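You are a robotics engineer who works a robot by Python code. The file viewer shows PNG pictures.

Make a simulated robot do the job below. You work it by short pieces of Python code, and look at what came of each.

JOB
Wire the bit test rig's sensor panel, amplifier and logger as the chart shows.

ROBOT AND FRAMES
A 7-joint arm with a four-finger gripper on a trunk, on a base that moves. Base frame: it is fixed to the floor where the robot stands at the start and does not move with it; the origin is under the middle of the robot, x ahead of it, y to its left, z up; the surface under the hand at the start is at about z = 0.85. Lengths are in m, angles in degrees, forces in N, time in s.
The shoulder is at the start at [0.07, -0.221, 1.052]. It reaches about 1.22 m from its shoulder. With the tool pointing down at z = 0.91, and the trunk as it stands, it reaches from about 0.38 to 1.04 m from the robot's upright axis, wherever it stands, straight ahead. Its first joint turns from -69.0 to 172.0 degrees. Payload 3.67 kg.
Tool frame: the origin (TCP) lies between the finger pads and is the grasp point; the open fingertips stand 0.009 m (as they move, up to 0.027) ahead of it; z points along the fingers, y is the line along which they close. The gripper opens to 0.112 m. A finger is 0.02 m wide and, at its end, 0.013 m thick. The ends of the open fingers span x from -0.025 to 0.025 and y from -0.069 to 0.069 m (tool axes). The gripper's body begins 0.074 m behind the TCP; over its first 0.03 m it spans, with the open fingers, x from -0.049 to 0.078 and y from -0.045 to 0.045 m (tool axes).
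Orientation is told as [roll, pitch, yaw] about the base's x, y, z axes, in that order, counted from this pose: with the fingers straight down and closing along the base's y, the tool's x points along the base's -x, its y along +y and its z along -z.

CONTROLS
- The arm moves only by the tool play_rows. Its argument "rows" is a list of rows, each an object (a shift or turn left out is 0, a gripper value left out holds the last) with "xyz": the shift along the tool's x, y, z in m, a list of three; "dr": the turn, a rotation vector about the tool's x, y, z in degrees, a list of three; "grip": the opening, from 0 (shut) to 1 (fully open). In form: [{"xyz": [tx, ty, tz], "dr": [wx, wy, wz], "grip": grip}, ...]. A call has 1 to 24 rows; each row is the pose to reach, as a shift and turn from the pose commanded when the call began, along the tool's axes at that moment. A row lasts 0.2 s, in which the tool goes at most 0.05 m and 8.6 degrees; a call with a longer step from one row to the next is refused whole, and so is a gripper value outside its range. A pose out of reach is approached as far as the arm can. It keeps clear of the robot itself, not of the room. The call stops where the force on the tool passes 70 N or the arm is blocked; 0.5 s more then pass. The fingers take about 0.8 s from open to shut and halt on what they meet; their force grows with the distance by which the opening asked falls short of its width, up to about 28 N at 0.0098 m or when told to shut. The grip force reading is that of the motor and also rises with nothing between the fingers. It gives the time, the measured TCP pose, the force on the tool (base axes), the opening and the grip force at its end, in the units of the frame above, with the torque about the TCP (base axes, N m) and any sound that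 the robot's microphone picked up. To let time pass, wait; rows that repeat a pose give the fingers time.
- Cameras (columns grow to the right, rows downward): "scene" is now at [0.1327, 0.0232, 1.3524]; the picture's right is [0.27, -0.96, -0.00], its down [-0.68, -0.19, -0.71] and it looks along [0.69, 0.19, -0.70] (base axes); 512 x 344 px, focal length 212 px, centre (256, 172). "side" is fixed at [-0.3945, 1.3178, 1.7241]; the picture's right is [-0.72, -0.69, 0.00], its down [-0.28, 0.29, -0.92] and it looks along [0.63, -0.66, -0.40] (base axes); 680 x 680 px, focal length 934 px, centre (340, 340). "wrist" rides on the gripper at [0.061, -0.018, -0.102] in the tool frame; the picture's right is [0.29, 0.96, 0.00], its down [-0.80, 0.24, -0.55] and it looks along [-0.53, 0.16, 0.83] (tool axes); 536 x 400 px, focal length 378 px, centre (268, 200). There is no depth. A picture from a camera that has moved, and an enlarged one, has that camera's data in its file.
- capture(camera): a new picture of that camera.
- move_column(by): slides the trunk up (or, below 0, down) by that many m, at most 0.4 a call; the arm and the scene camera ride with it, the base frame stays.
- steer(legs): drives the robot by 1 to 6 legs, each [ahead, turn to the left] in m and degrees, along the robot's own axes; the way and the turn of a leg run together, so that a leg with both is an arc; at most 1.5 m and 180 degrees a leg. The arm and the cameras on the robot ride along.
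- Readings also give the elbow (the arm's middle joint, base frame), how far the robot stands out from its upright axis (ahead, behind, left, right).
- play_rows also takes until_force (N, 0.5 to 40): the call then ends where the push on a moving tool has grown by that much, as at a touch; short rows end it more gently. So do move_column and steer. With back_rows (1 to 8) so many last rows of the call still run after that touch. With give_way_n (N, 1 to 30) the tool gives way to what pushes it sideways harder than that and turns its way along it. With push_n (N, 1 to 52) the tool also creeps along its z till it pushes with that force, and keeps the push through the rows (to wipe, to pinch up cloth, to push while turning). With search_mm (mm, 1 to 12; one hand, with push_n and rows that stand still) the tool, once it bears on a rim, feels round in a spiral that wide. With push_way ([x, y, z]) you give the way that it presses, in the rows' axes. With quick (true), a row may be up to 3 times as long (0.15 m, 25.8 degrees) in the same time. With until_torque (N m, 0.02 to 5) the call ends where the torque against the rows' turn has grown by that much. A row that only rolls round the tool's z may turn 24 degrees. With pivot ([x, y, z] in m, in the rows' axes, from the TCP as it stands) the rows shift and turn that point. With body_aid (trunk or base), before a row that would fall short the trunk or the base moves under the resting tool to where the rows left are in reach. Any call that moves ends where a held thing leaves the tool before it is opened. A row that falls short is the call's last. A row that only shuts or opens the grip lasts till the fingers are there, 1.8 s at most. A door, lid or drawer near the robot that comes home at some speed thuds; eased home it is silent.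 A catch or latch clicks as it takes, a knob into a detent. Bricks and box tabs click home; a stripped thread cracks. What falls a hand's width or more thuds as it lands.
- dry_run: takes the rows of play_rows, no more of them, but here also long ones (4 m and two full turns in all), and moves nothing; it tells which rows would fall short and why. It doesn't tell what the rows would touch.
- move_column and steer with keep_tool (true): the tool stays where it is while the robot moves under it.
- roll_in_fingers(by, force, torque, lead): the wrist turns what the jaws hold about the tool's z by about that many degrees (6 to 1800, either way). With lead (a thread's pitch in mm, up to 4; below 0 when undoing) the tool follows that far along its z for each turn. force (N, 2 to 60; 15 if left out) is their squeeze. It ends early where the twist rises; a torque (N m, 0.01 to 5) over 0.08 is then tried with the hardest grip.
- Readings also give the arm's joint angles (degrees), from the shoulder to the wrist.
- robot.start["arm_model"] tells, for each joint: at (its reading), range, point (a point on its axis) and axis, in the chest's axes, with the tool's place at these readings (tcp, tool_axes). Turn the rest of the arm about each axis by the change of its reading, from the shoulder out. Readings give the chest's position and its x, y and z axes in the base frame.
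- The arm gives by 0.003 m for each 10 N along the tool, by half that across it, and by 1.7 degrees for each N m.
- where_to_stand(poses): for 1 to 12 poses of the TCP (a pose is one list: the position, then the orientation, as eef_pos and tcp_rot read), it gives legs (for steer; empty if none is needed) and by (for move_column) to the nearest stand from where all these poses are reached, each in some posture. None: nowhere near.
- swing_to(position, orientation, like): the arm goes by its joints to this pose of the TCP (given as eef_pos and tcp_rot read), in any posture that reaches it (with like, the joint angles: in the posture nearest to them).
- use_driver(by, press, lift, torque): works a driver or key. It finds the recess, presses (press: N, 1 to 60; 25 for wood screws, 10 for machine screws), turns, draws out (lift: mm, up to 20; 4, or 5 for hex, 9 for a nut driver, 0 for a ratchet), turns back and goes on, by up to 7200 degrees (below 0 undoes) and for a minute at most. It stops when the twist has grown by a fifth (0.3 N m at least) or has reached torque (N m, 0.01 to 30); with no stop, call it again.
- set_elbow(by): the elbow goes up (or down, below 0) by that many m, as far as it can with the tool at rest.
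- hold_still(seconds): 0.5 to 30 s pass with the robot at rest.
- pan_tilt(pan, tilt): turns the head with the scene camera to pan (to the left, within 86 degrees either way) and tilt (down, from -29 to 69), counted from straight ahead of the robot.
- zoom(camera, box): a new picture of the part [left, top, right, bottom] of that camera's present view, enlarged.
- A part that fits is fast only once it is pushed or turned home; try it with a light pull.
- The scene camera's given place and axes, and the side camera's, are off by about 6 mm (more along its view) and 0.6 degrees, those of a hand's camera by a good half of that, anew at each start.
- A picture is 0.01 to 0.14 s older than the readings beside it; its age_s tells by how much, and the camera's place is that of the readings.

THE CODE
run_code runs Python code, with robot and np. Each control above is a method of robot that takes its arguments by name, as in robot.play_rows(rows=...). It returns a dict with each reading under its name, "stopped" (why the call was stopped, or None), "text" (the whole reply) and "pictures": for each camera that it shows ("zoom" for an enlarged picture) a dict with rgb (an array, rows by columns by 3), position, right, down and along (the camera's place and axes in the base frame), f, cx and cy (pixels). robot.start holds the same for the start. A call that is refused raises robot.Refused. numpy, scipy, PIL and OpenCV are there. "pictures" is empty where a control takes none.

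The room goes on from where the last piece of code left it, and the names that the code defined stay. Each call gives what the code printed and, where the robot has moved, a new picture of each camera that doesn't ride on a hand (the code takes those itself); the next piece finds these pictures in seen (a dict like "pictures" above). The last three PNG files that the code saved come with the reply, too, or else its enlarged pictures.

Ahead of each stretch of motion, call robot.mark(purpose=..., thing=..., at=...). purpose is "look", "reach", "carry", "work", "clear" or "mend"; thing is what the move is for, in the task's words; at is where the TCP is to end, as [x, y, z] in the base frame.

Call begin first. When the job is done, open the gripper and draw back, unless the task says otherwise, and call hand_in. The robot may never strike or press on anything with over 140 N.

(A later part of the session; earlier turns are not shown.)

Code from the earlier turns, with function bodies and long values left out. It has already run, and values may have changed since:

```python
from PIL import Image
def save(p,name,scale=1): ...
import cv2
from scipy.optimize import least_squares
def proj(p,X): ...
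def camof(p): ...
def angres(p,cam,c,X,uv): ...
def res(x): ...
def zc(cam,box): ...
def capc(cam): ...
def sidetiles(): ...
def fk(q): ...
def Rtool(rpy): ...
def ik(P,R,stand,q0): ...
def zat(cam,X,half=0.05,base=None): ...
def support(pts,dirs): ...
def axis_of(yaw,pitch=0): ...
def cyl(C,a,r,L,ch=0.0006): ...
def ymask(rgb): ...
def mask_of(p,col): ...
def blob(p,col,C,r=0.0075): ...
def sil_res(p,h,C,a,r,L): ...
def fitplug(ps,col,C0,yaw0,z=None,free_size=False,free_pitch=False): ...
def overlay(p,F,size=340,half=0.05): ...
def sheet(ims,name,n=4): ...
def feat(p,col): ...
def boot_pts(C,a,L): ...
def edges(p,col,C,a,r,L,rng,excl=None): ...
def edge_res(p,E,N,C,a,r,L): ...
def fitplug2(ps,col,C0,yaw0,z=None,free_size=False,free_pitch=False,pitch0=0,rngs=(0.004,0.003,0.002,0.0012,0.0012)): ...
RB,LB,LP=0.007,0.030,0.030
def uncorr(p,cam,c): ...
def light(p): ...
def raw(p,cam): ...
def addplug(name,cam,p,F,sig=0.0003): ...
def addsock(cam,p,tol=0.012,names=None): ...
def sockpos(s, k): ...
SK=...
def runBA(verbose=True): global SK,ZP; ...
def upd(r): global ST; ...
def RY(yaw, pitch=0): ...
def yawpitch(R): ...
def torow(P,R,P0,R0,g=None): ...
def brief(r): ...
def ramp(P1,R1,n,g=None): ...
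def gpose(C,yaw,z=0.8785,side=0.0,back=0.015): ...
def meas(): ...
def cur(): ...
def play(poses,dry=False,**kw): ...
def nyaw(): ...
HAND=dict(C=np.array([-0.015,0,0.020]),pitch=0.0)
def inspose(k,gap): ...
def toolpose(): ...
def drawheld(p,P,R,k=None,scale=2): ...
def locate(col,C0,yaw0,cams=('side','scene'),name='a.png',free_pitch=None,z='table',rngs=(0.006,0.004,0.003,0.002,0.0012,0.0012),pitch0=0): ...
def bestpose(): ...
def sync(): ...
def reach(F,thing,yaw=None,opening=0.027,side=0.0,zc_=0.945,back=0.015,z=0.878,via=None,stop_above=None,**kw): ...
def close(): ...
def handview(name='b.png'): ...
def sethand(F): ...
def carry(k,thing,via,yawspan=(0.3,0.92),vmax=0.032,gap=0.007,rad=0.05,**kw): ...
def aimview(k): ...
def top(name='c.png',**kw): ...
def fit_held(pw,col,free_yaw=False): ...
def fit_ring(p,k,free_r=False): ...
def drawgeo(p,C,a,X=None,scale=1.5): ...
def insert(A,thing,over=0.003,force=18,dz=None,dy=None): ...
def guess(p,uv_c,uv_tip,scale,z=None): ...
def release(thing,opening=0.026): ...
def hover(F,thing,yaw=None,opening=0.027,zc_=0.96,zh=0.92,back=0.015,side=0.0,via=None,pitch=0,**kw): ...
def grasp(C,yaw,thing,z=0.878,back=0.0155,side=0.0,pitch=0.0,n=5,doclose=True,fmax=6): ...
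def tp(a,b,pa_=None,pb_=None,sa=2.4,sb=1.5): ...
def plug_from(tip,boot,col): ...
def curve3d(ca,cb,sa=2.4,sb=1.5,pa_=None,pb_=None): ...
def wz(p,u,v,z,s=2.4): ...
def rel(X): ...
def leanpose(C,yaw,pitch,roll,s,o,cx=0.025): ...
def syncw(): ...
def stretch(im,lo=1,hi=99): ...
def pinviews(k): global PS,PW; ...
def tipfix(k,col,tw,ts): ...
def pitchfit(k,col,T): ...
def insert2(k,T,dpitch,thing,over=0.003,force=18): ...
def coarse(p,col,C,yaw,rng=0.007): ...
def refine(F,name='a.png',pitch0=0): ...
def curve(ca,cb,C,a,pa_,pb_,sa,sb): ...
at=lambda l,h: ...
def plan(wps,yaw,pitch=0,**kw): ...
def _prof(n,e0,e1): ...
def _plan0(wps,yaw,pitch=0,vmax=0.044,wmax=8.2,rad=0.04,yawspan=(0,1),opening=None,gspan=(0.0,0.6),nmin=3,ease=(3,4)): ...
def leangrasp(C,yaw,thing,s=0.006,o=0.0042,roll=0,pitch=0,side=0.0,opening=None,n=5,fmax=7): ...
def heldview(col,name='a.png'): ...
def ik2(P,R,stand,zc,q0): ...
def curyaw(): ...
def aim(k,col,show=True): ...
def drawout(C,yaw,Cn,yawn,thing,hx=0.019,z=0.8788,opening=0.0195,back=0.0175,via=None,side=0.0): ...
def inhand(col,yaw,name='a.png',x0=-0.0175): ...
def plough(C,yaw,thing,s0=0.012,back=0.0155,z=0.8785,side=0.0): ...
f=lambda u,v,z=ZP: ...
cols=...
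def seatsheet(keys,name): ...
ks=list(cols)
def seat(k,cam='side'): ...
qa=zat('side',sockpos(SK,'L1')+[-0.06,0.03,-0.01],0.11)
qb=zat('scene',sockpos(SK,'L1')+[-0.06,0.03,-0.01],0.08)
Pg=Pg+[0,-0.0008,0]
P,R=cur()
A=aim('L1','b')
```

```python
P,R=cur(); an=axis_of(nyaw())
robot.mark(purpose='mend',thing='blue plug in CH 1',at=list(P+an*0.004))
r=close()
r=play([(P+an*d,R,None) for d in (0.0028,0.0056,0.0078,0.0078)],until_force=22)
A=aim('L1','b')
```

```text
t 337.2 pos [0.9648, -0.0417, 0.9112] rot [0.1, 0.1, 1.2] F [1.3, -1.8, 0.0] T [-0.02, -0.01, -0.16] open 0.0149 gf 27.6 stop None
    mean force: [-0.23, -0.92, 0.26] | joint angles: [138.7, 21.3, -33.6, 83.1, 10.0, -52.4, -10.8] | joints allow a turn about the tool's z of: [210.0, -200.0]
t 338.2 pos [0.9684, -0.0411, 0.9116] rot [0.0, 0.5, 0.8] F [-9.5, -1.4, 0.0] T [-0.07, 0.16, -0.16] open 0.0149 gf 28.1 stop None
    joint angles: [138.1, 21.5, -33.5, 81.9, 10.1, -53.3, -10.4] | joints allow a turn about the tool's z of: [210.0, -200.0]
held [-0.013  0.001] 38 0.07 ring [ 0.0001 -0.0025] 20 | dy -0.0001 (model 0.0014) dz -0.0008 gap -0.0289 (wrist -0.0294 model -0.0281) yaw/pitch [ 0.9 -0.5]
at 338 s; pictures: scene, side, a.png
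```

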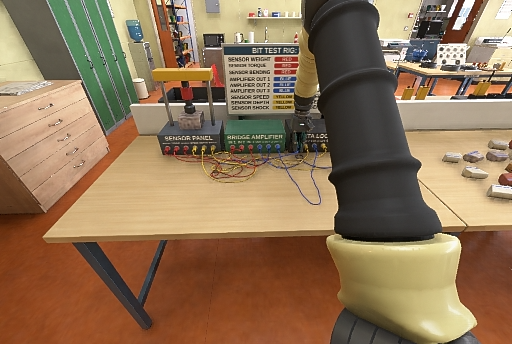

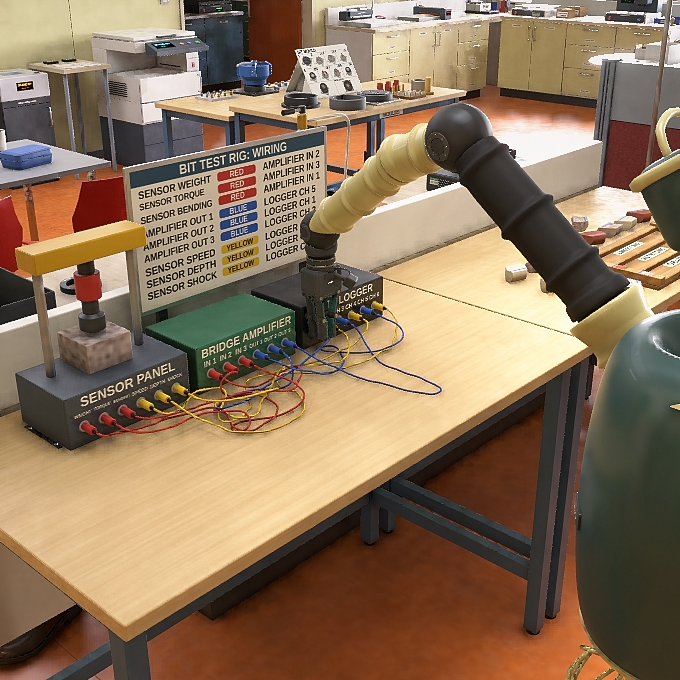

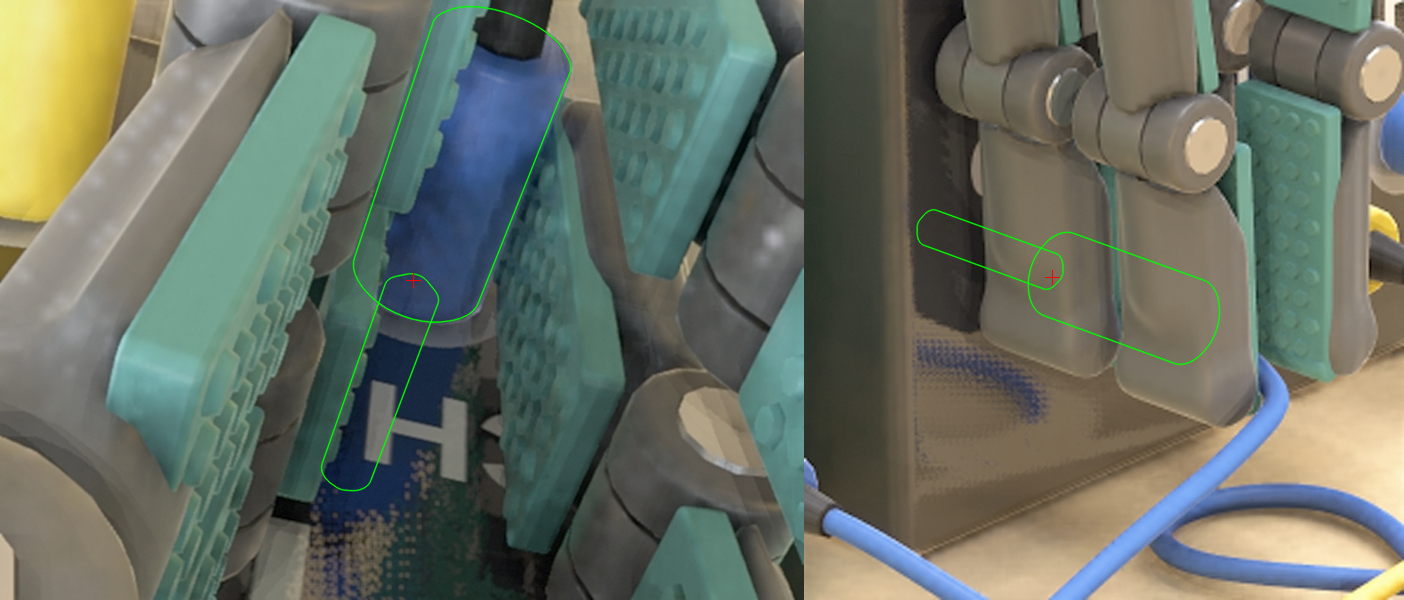

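```python
P,R=cur()
r=play([(P+an*0.0025,R,None)]*2,until_force=14)
A=aim('L1','b')
qa=zat('side',sockpos(SK,'S4')+[-0.05,0,-0.005],0.075); save(qa,'b.png',1.5)
qb=zat('scene',sockpos(SK,'S4')+[-0.05,0,-0.005],0.06); save(qb,'c.png',2.4)
```

```text
t 338.8 pos [0.9685, -0.0411, 0.9117] rot [0.1, 0.7, 0.8] F [-16.3, -0.9, 1.4] T [-0.02, 0.27, -0.1] open 0.0149 gf 27.3 stop None
    joint angles: [137.9, 21.6, -33.4, 81.7, 10.0, -53.6, -10.4] | joints allow a turn about the tool's z of: [210.0, -200.0]
held [-0.013   0.0011] 39 0.09 ring [-0.0012 -0.002 ] 20 | dy -0.0002 (model 0.0020) dz -0.0005 gap -0.0292 (wrist -0.0297 model -0.0285) yaw/pitch [ 0.8 -0.7]
at 339 s; pictures: scene, side, a.png, b.png, c.png
```

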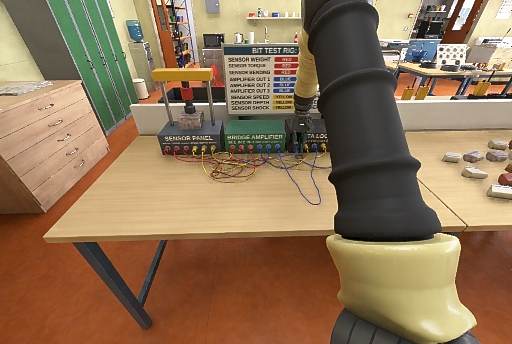

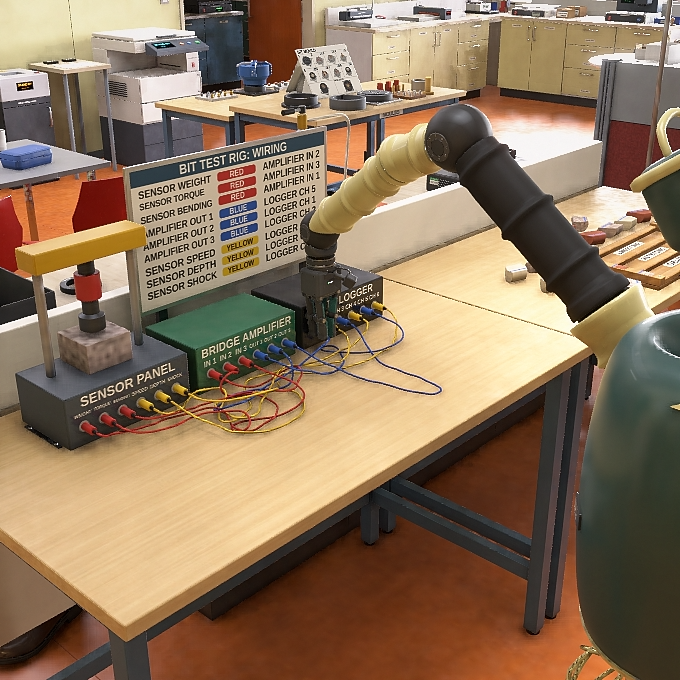

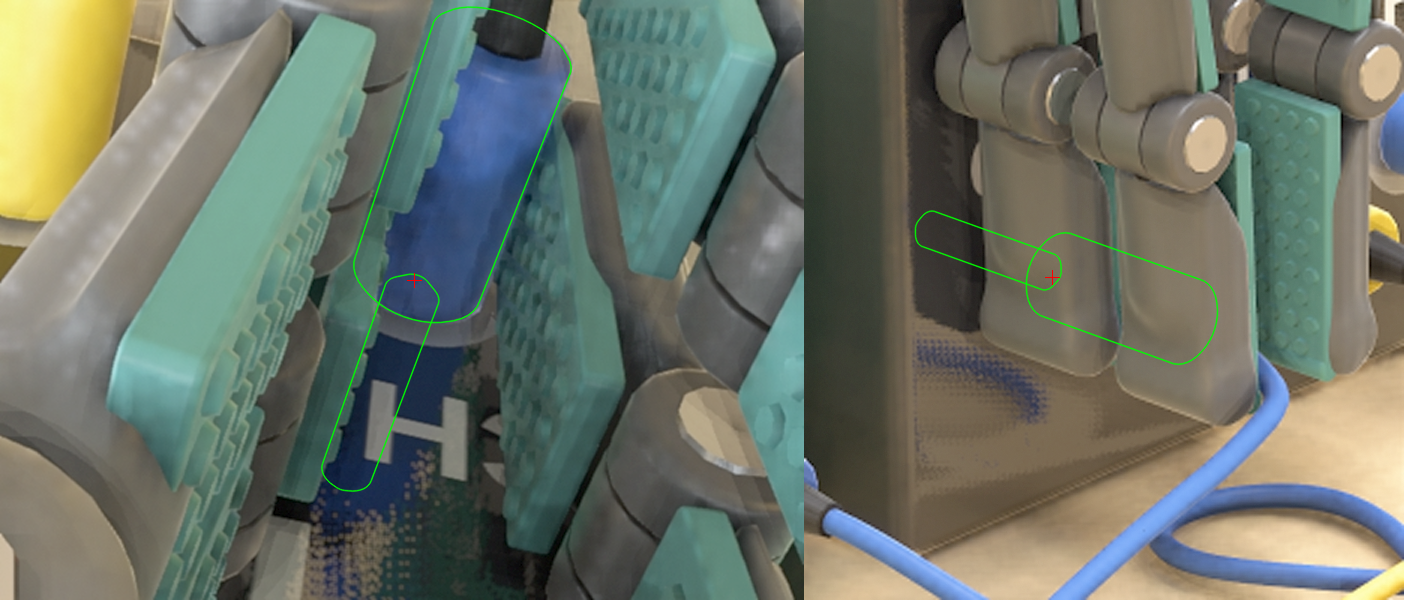

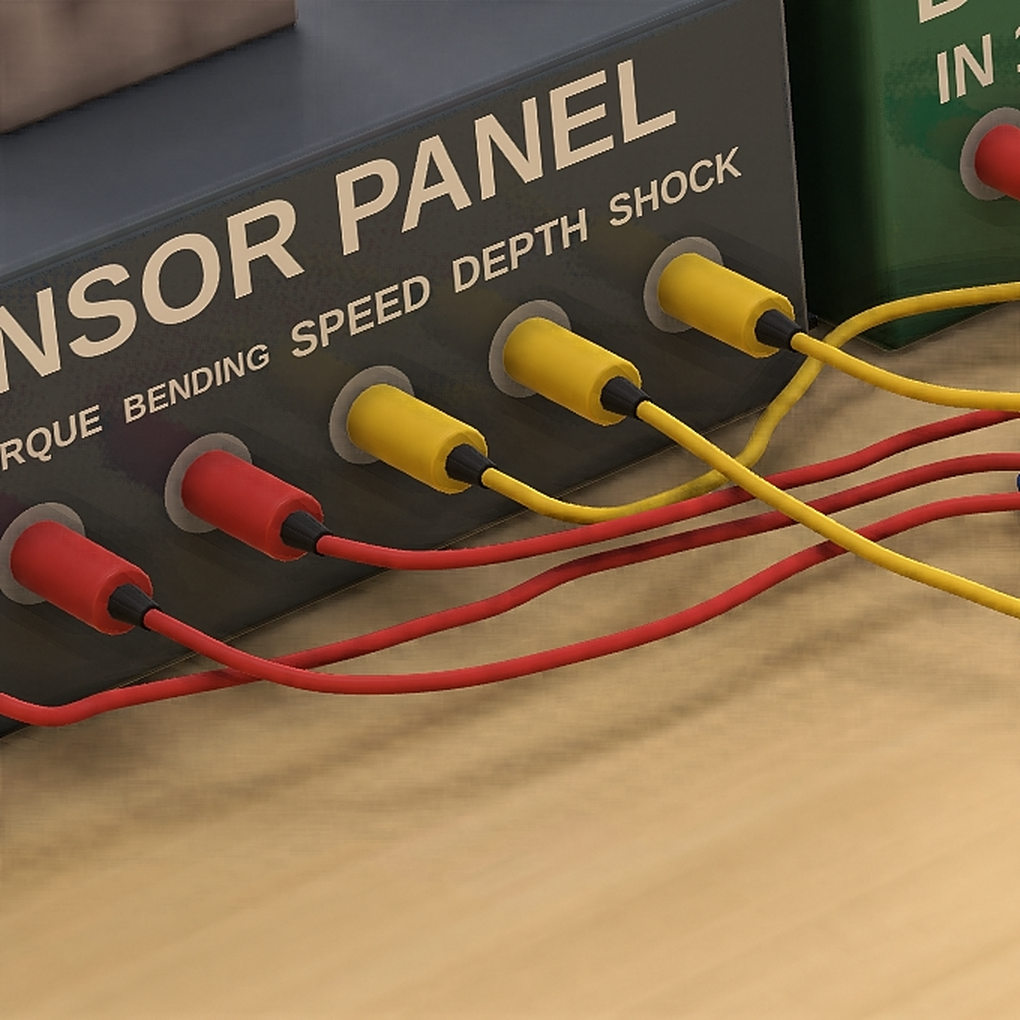

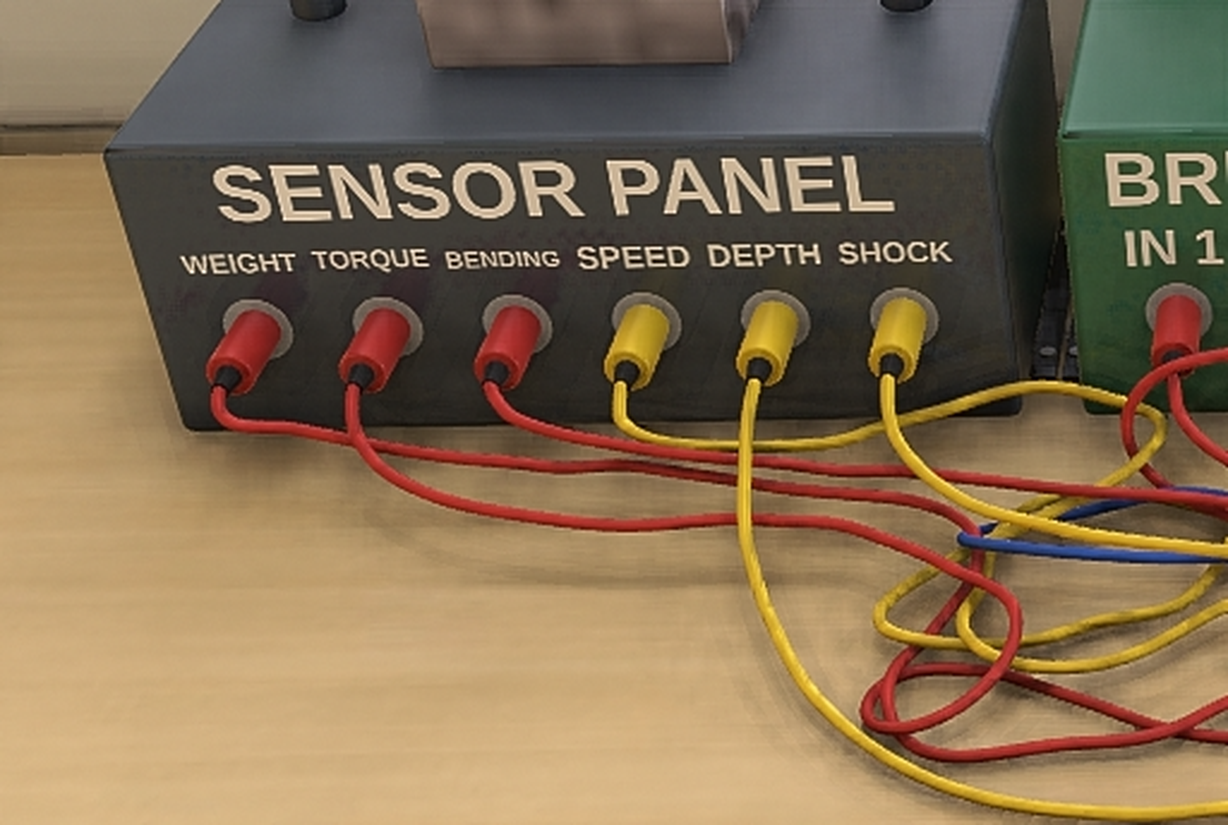

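```python
S=sockpos(SK,'S4'); an=axis_of(nyaw())
print('red'); curve([(340,548),(380,557),(420,561),(470,557),(520,549),(570,537),(620,525),(680,510)],[(493,385),(500,405),(520,425),(560,436),(620,444),(680,455),(740,461),(800,467)],S,an,qa,qb,1.5,2.4)
print('yellow'); curve([(500,484),(530,500),(560,511),(600,516),(640,508)],[(620,388),(621,410),(628,427),(650,438),(700,444),(780,446)],S,an,qa,qb,1.5,2.4)
```

```text
red
   [0.9441 0.4721 0.8884] s -42 l 39 h 38 0.0
   [0.936  0.4679 0.8877] s -51 l 35 h 38 0.0
   [0.9295 0.4626 0.8871] s -57 l 30 h 37 0.0
   [0.9242 0.4538 0.8866] s -63 l 21 h 37 0.0
   [0.9225 0.4426 0.8847] s -65 l 10 h 35 0.0
   [0.9222 0.4303 0.8828] s -65 l -2 h 33 0.0
   [0.9183 0.4202 0.8832] s -69 l -12 h 33 0.0
   [0.9125 0.4088 0.8844] s -75 l -23 h 34 0.0
yellow
   [0.9428 0.4326 0.8887] s -44 l -0 h 39 0.1
   [0.9349 0.4308 0.8871] s -52 l -2 h 37 0.0
   [0.9286 0.4278 0.8856] s -59 l -5 h 36 0.0
   [0.9253 0.4203 0.8828] s -62 l -12 h 33 0.0
   [0.9296 0.4071 0.8779] s -58 l -26 h 28 0.0
at 339 s; pictures: none, as the robot has not moved
```

```python
def letgo(thing,opening=0.024,b=0.004):
    P,R=cur(); P1=P-an*b
    robot.mark(purpose='clear',thing=thing,at=list(P1))
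    return play([(P1,R,None),(P1-an*0.0015,R,opening/0.112)])
r=letgo('blue plug in CH 1',b=0.0045)
HAND['C']=np.array([-0.015,0,0.021]); HAND['pitch']=0.0
Pg,Rg=inspose('S4',-0.030+0.001); Pg=Pg+[0,-0.0005,0]; P,R=cur(); print(Pg,P)
robot.mark(purpose='mend',thing='yellow plug in SPEED',at=list(Pg))
r=play(plan([[P[0]-0.003,P[1],0.96],[0.948,0.2,0.968],[Pg[0]-0.001,Pg[1],0.96],Pg],nyaw(),0,vmax=0.042,rad=0.025,ease=(3,5)))
A=aim('S4','y'); handview('b.png')
for k in ('L1','L5','L6'): b=seat(k); print(k,np.round(b[1]*1e3,1),b[2])
```

```text
t 339.8 pos [0.9689, -0.0391, 0.911] rot [0.0, 0.2, 1.3] F [0.3, 0.0, 0.1] T [0.01, 0.0, -0.01] open 0.0236 gf 0.0 stop None
    joint angles: [138.4, 21.5, -33.4, 82.4, 9.9, -52.7, -10.8] | joints allow a turn about the tool's z of: [210.0, -200.0]
[0.9562 0.4327 0.9106] [ 0.968  -0.0405  0.9106]
t 343.8 pos [0.9576, 0.4315, 0.91] rot [0.0, 0.2, 1.3] F [0.7, -0.1, -0.5] T [-0.01, -0.01, 0.0] open 0.0236 gf 0.0 stop None
    joint angles: [122.1, -3.6, -19.1, 60.6, 20.0, -64.7, 17.3] | joints allow a turn about the tool's z of: [170.0, -220.0]
held [-0.0159  0.0018] 42 0.06 ring [-0.0005 -0.0009] 45 | dy -0.0002 (model 0.0017) dz 0.0003 gap -0.0295 (wrist -0.0295 model -0.0295) yaw/pitch [ 1.4 -0.2]
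L1 [-0.7 -0.5  3.5] 53
L5 [-0.3  0.1  2.2] 62
L6 [-0.6 -0.1 -0. ] 79
at 344 s; pictures: scene, side, a.png, b.png
```

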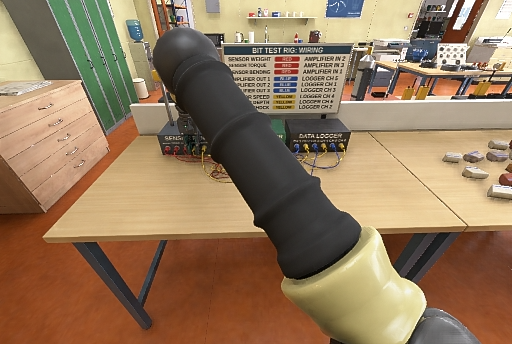

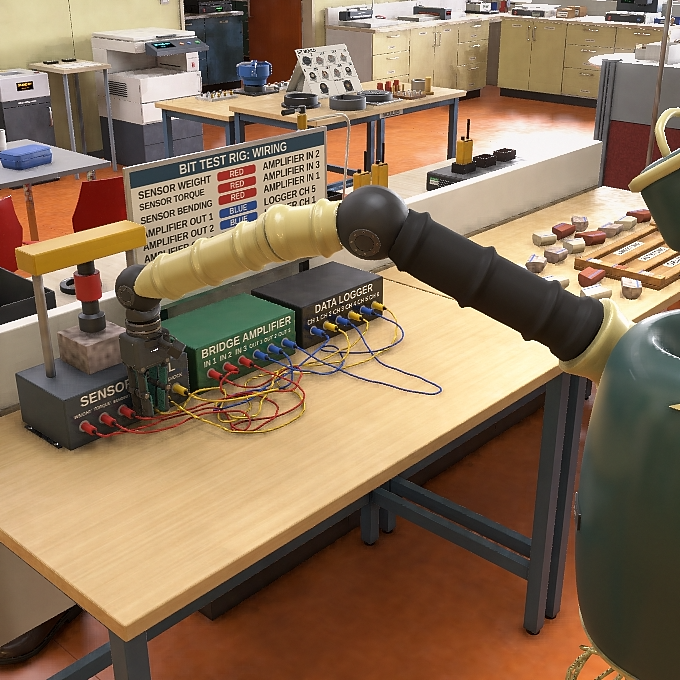

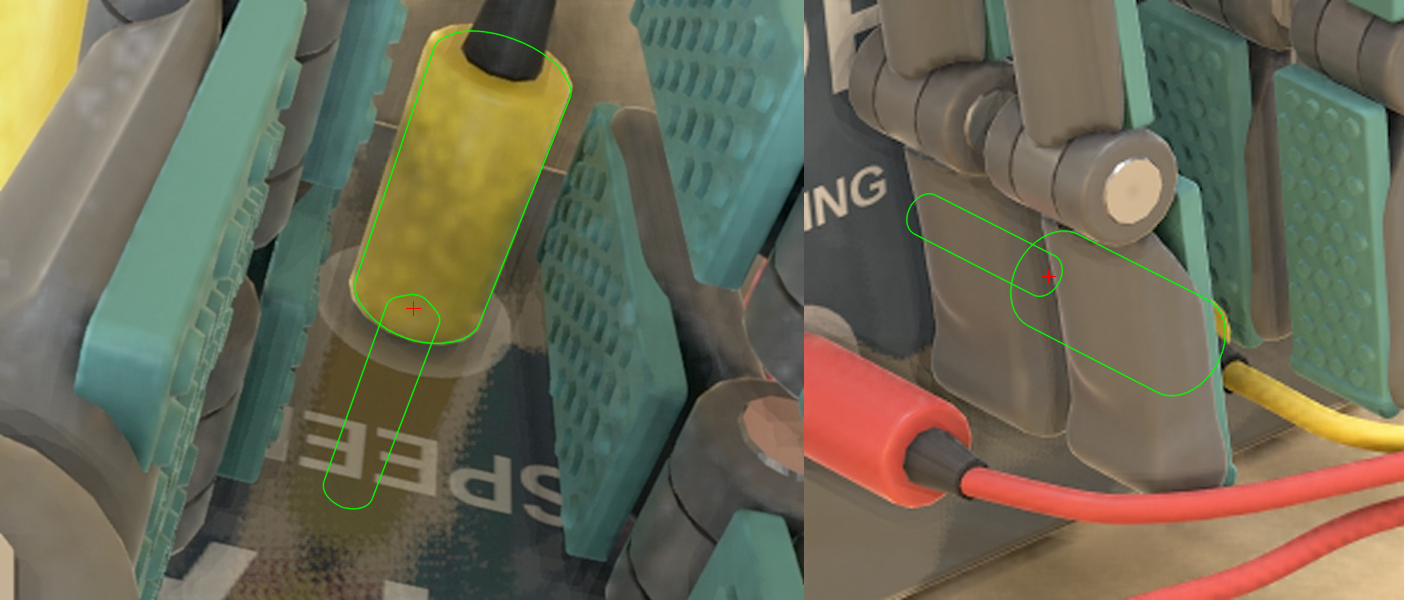

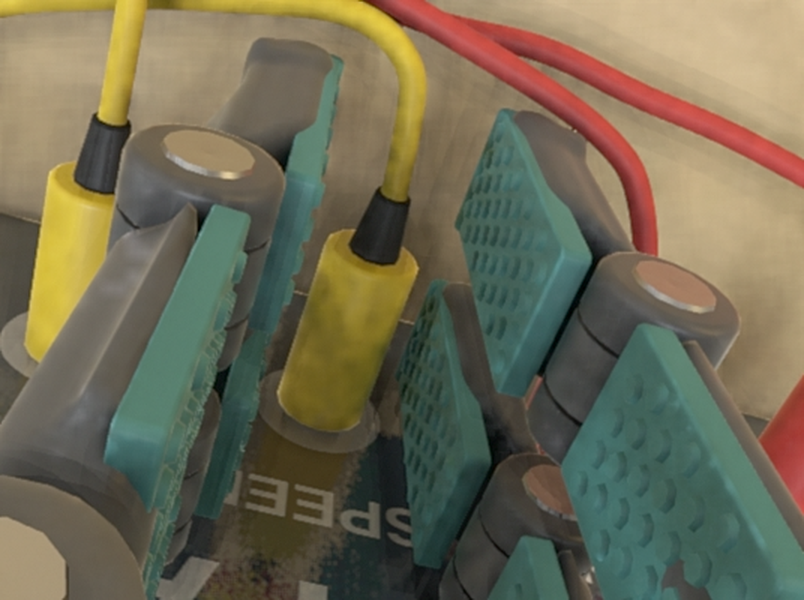

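```python
P,R=cur()
robot.mark(purpose='mend',thing='yellow plug in SPEED',at=list(P+an*0.001))
r=close()
r=play([(P+an*d,R,None) for d in (0.003,0.006,0.006)],until_force=22)
A=aim('S4','y')
```

```text
t 344.9 pos [0.9559, 0.4318, 0.9105] rot [0.0, 0.2, 1.3] F [-3.9, -0.3, 3.0] T [0.01, -0.03, -0.03] open 0.0145 gf 28.4 stop None
    mean force: [-0.63, -0.02, 0.56] | joint angles: [122.1, -3.6, -19.1, 60.6, 20.0, -64.7, 17.3] | joints allow a turn about the tool's z of: [170.0, -220.0]
t 345.7 pos [0.9567, 0.4324, 0.9103] rot [-0.1, 0.5, 1.1] F [-18.2, -3.9, 3.4] T [-0.07, 0.18, -0.12] open 0.0145 gf 27.3 stop None
    joint angles: [121.5, -3.4, -19.1, 59.5, 19.9, -65.7, 17.7] | joints allow a turn about the tool's z of: [170.0, -220.0]
held [-0.0161  0.0012] 40 0.08 ring [ 0.0023 -0.0019] 12 | dy 0.0012 (model 0.0005) dz 0.0004 gap -0.0303 (wrist -0.0309 model -0.0295) yaw/pitch [ 1.2 -0.5]
at 346 s; pictures: scene, side, a.png
```

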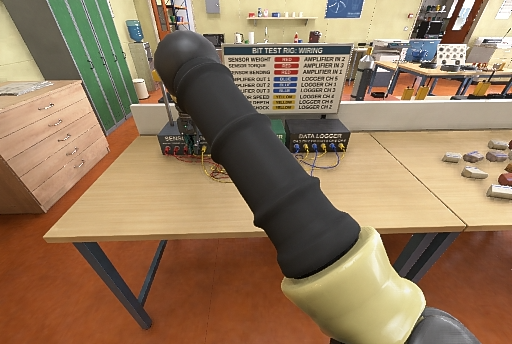

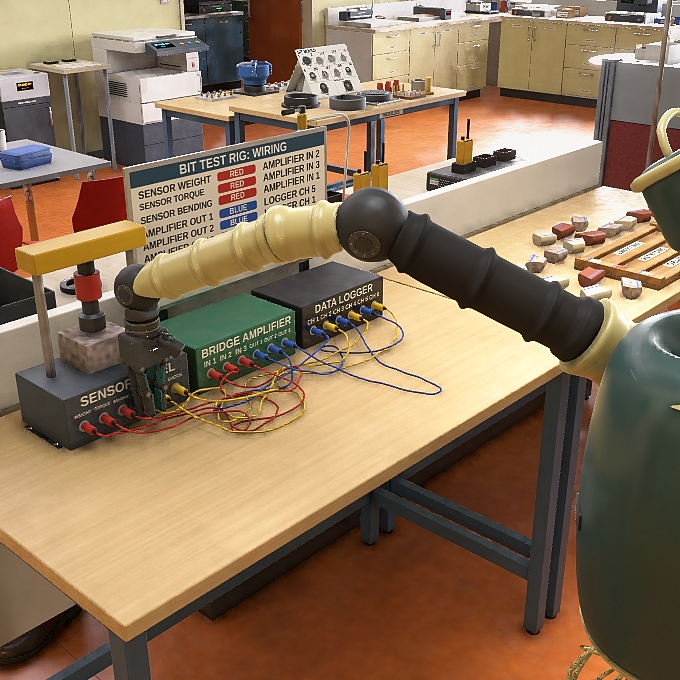

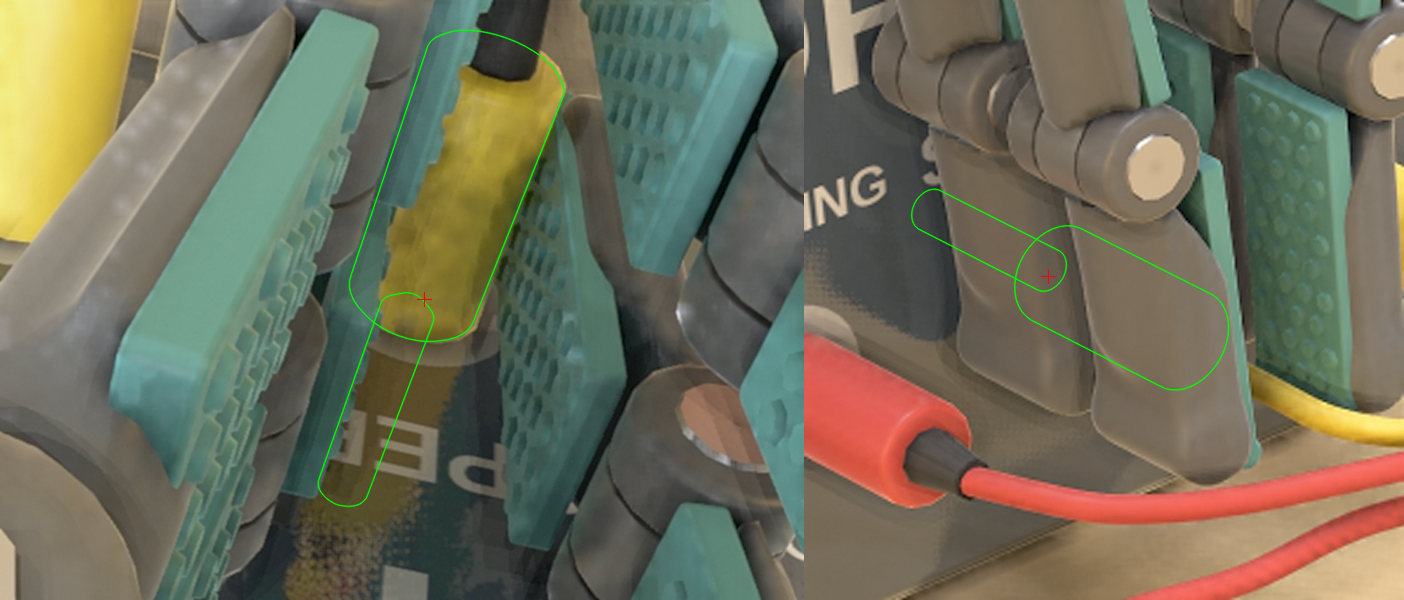

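```python
r=letgo('yellow plug in SPEED',b=0.004)
P,R=cur(); Pe=[0.76,0.35,1.11]
robot.mark(purpose='clear',thing='the wired rig',at=Pe)
r=play(plan([[P[0]-0.003,P[1],0.975],Pe],nyaw(),0,vmax=0.042,rad=0.035,opening=0.112,gspan=(0.45,0.9),ease=(3,4)))
for k in ks: b=seat(k); print(k,np.round(b[1]*1e3,1),b[2],end=' | ')
seatsheet(['S3','S4','L1','L5','L6','A2'],'a.png')
qa=zat('side',[1.0,0.17,1.0],0.36); save(qa,'b.png',2.2)
top()
```

```text
t 346.9 pos [0.9574, 0.4337, 0.9075] rot [-0.1, 0.0, 1.2] F [-0.3, 0.3, -0.4] T [0.02, 0.01, -0.02] open 0.0243 gf 0.1 stop None
    joint angles: [121.9, -3.7, -19.1, 60.3, 19.9, -64.7, 17.7] | joints allow a turn about the tool's z of: [170.0, -220.0]
t 349.2 pos [0.7593, 0.3483, 1.109] rot [0.2, -0.1, 1.1] F [0.6, 0.0, 0.4] T [-0.02, 0.03, 0.01] open 0.1121 gf 0.1 stop None
    joint angles: [153.8, -11.9, -17.9, 94.0, 20.2, -64.8, 13.5] | joints allow a turn about the tool's z of: [10.0, -240.0]
S1 [-0.4 -0.1  2.1] 72 | S2 [-0.4 -0.3  2.8] 70 | S3 [0.1 0.1 3. ] 66 | S4 [-0.4 -0.1  5. ] 56 | S5 [-0.7 -0.6  5.2] 58 | S6 [-0.7 -0.4  4.1] 64 | A1 [ 0.  -0.4  2.6] 64 | A2 [-0.3 -0.1  0. ] 53 | A3 [-0.7 -0.5  3.6] 58 | A4 [-0.3  0.3  1.7] 64 | A5 [-0.2  0.2  1.8] 80 | A6 [1.2 0.2 1.9] 60 | L1 [-0.7 -0.4  3.1] 52 | L2 [-0.2 -0.1  2.3] 69 | L3 [-0.4 -0.5  2.7] 54 | L4 [-0.6  0.   2.7] 62 | L5 [-0.3  0.2  2.7] 53 | L6 [-0.7 -0.1 -0. ] 79 |
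at 349 s; pictures: scene, side, a.png, b.png, c.png
```

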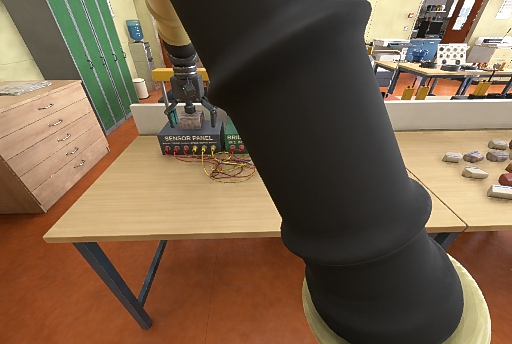

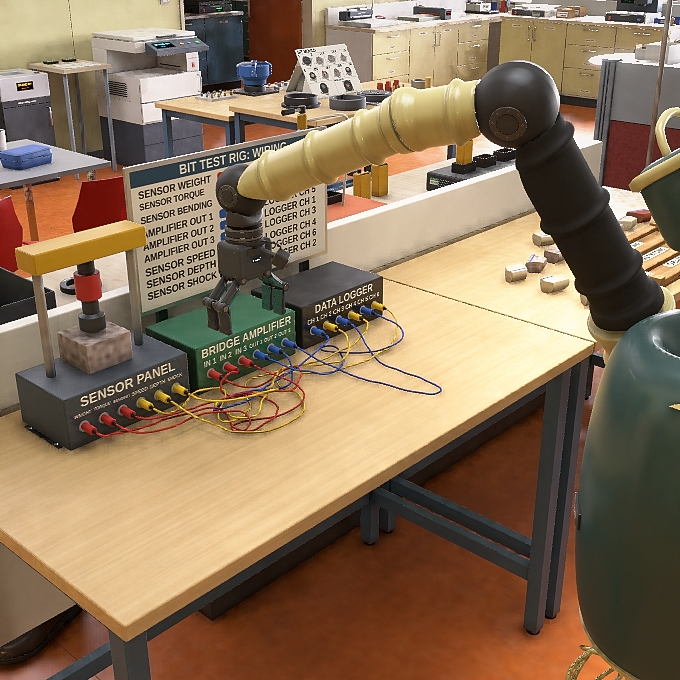

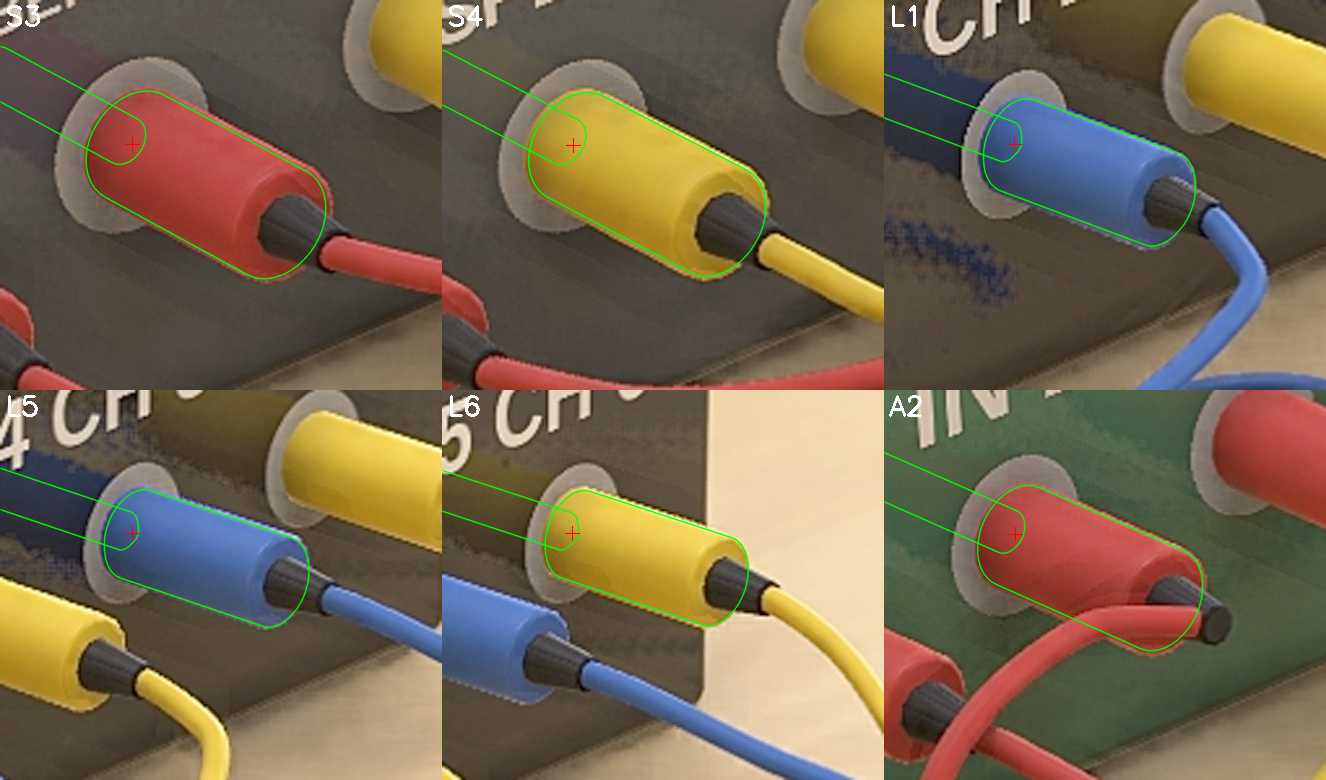

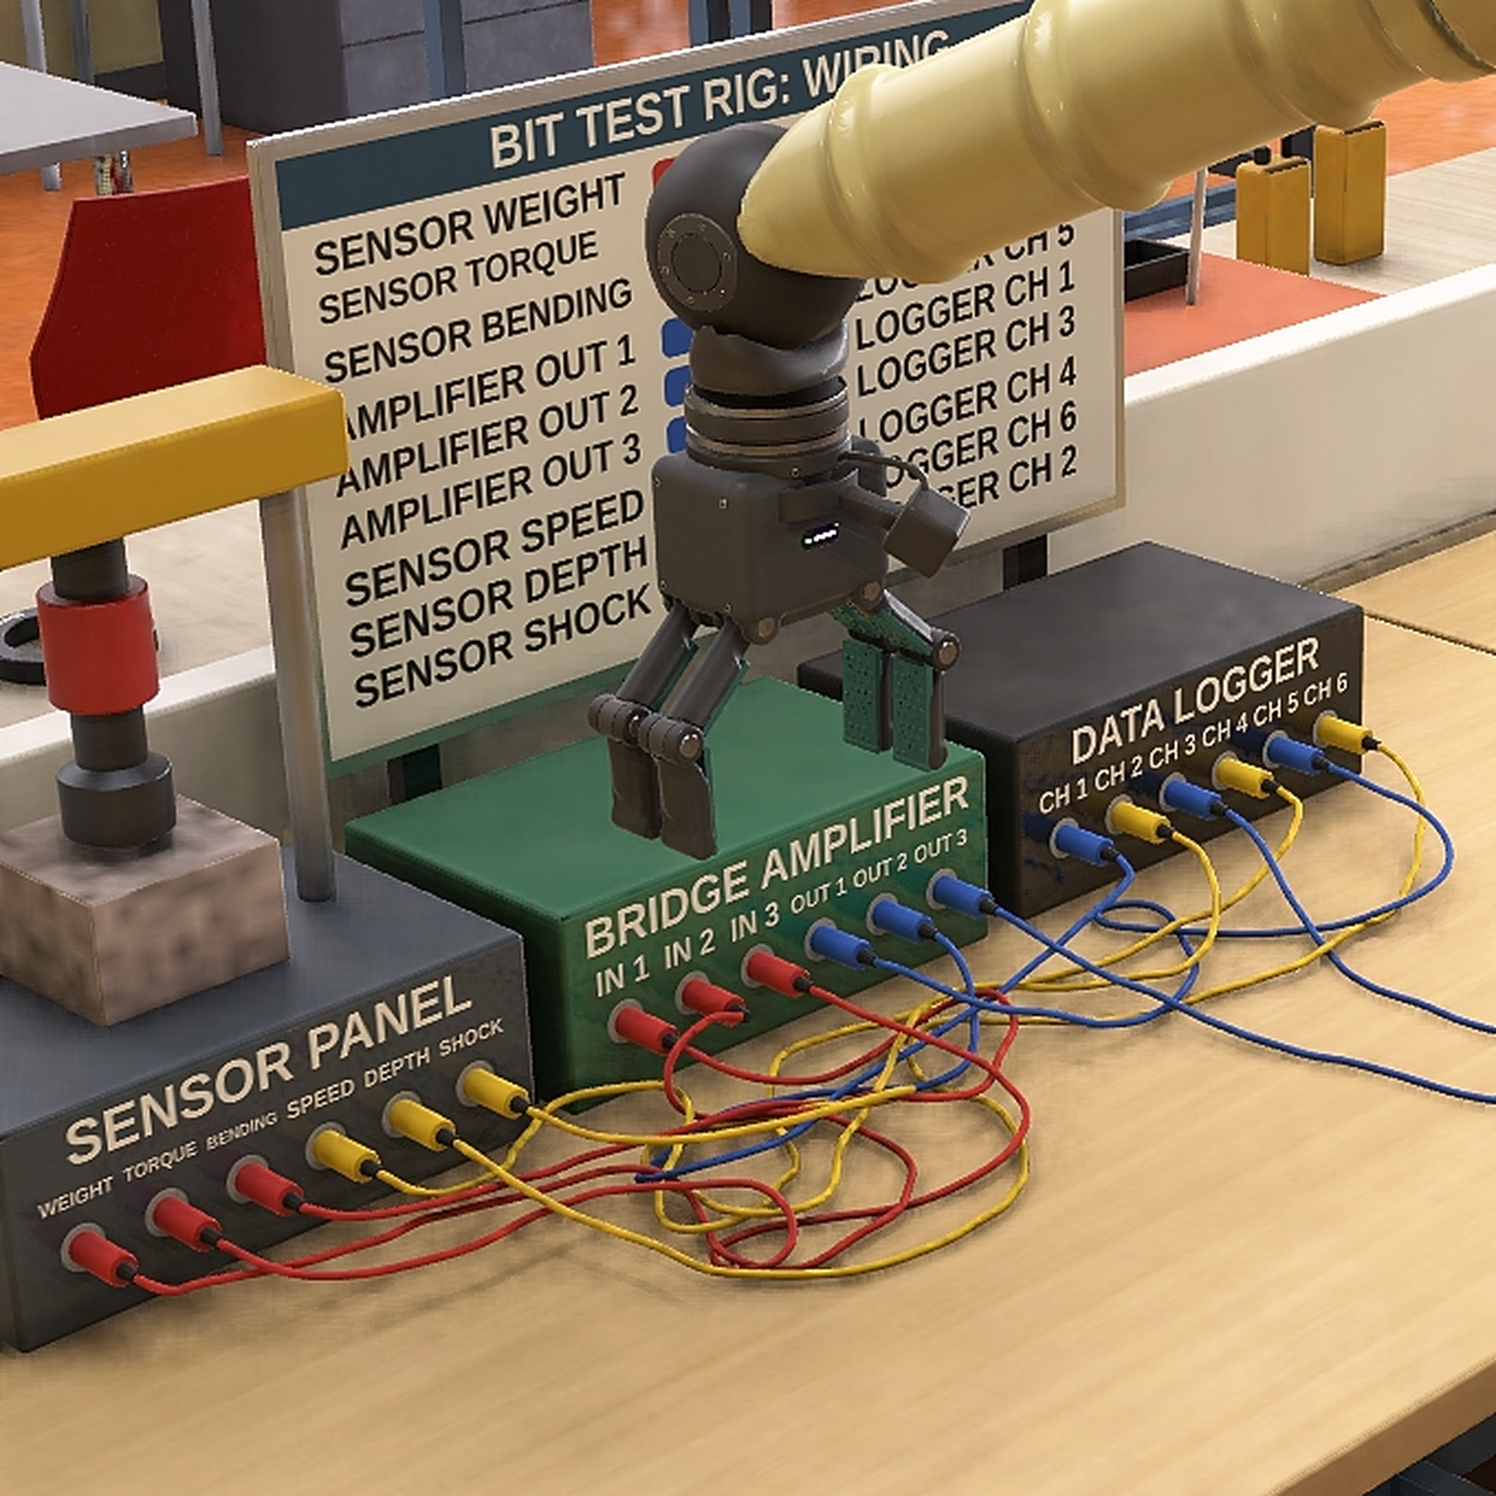

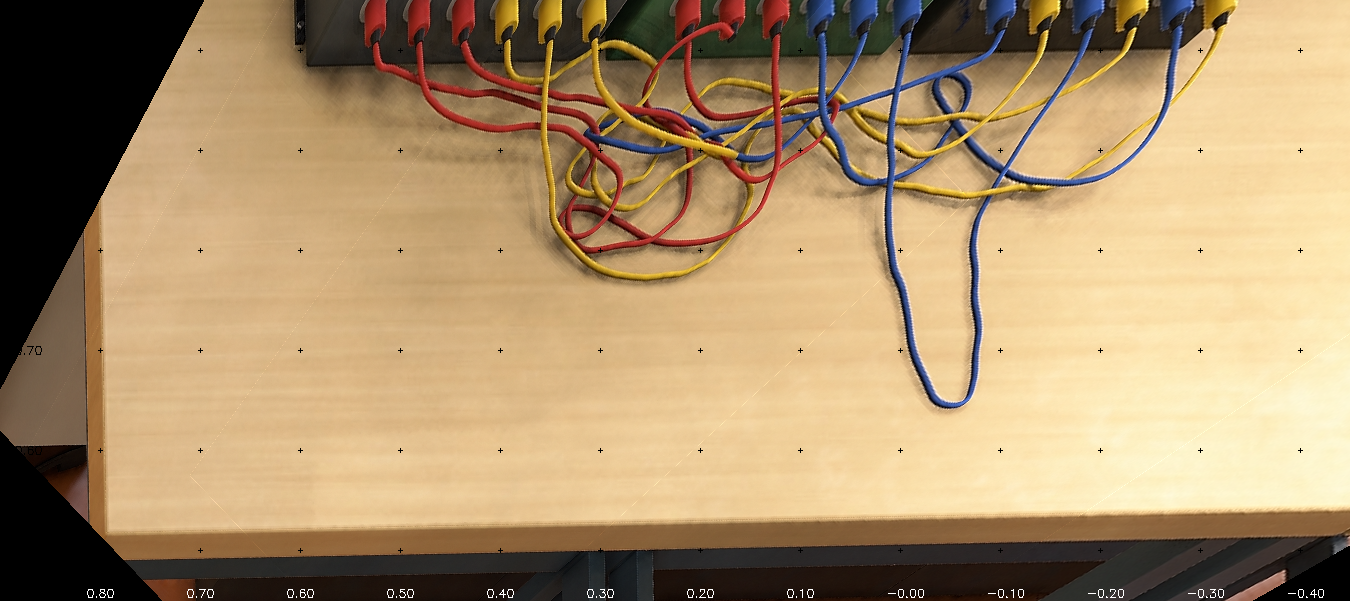

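```python
for k in ('A6','A5','A1','S3','L1'):
    print(k,[round(seat(k)[1][0]*1e3,1) for i in range(5)])
seatsheet(['A1','A3','A4','A5','A6','L3'],'a.png')
qa=zat('side',[0.88,0.26,0.87],0.15); save(qa,'b.png',2.2)
```

```text
A6 [np.float64(-0.2), np.float64(1.1), np.float64(-0.2), np.float64(-0.1), np.float64(1.0)]
A5 [np.float64(-0.2), np.float64(-0.4), np.float64(-0.4), np.float64(-0.4), np.float64(-0.4)]
A1 [np.float64(0.1), np.float64(0.1), np.float64(0.0), np.float64(0.0), np.float64(0.0)]
S3 [np.float64(-0.1), np.float64(0.0), np.float64(-0.0), np.float64(-0.0), np.float64(-0.0)]
L1 [np.float64(-0.7), np.float64(-0.6), np.float64(-0.7), np.float64(-0.6), np.float64(-0.6)]
at 349 s; pictures: a.png, b.png
```

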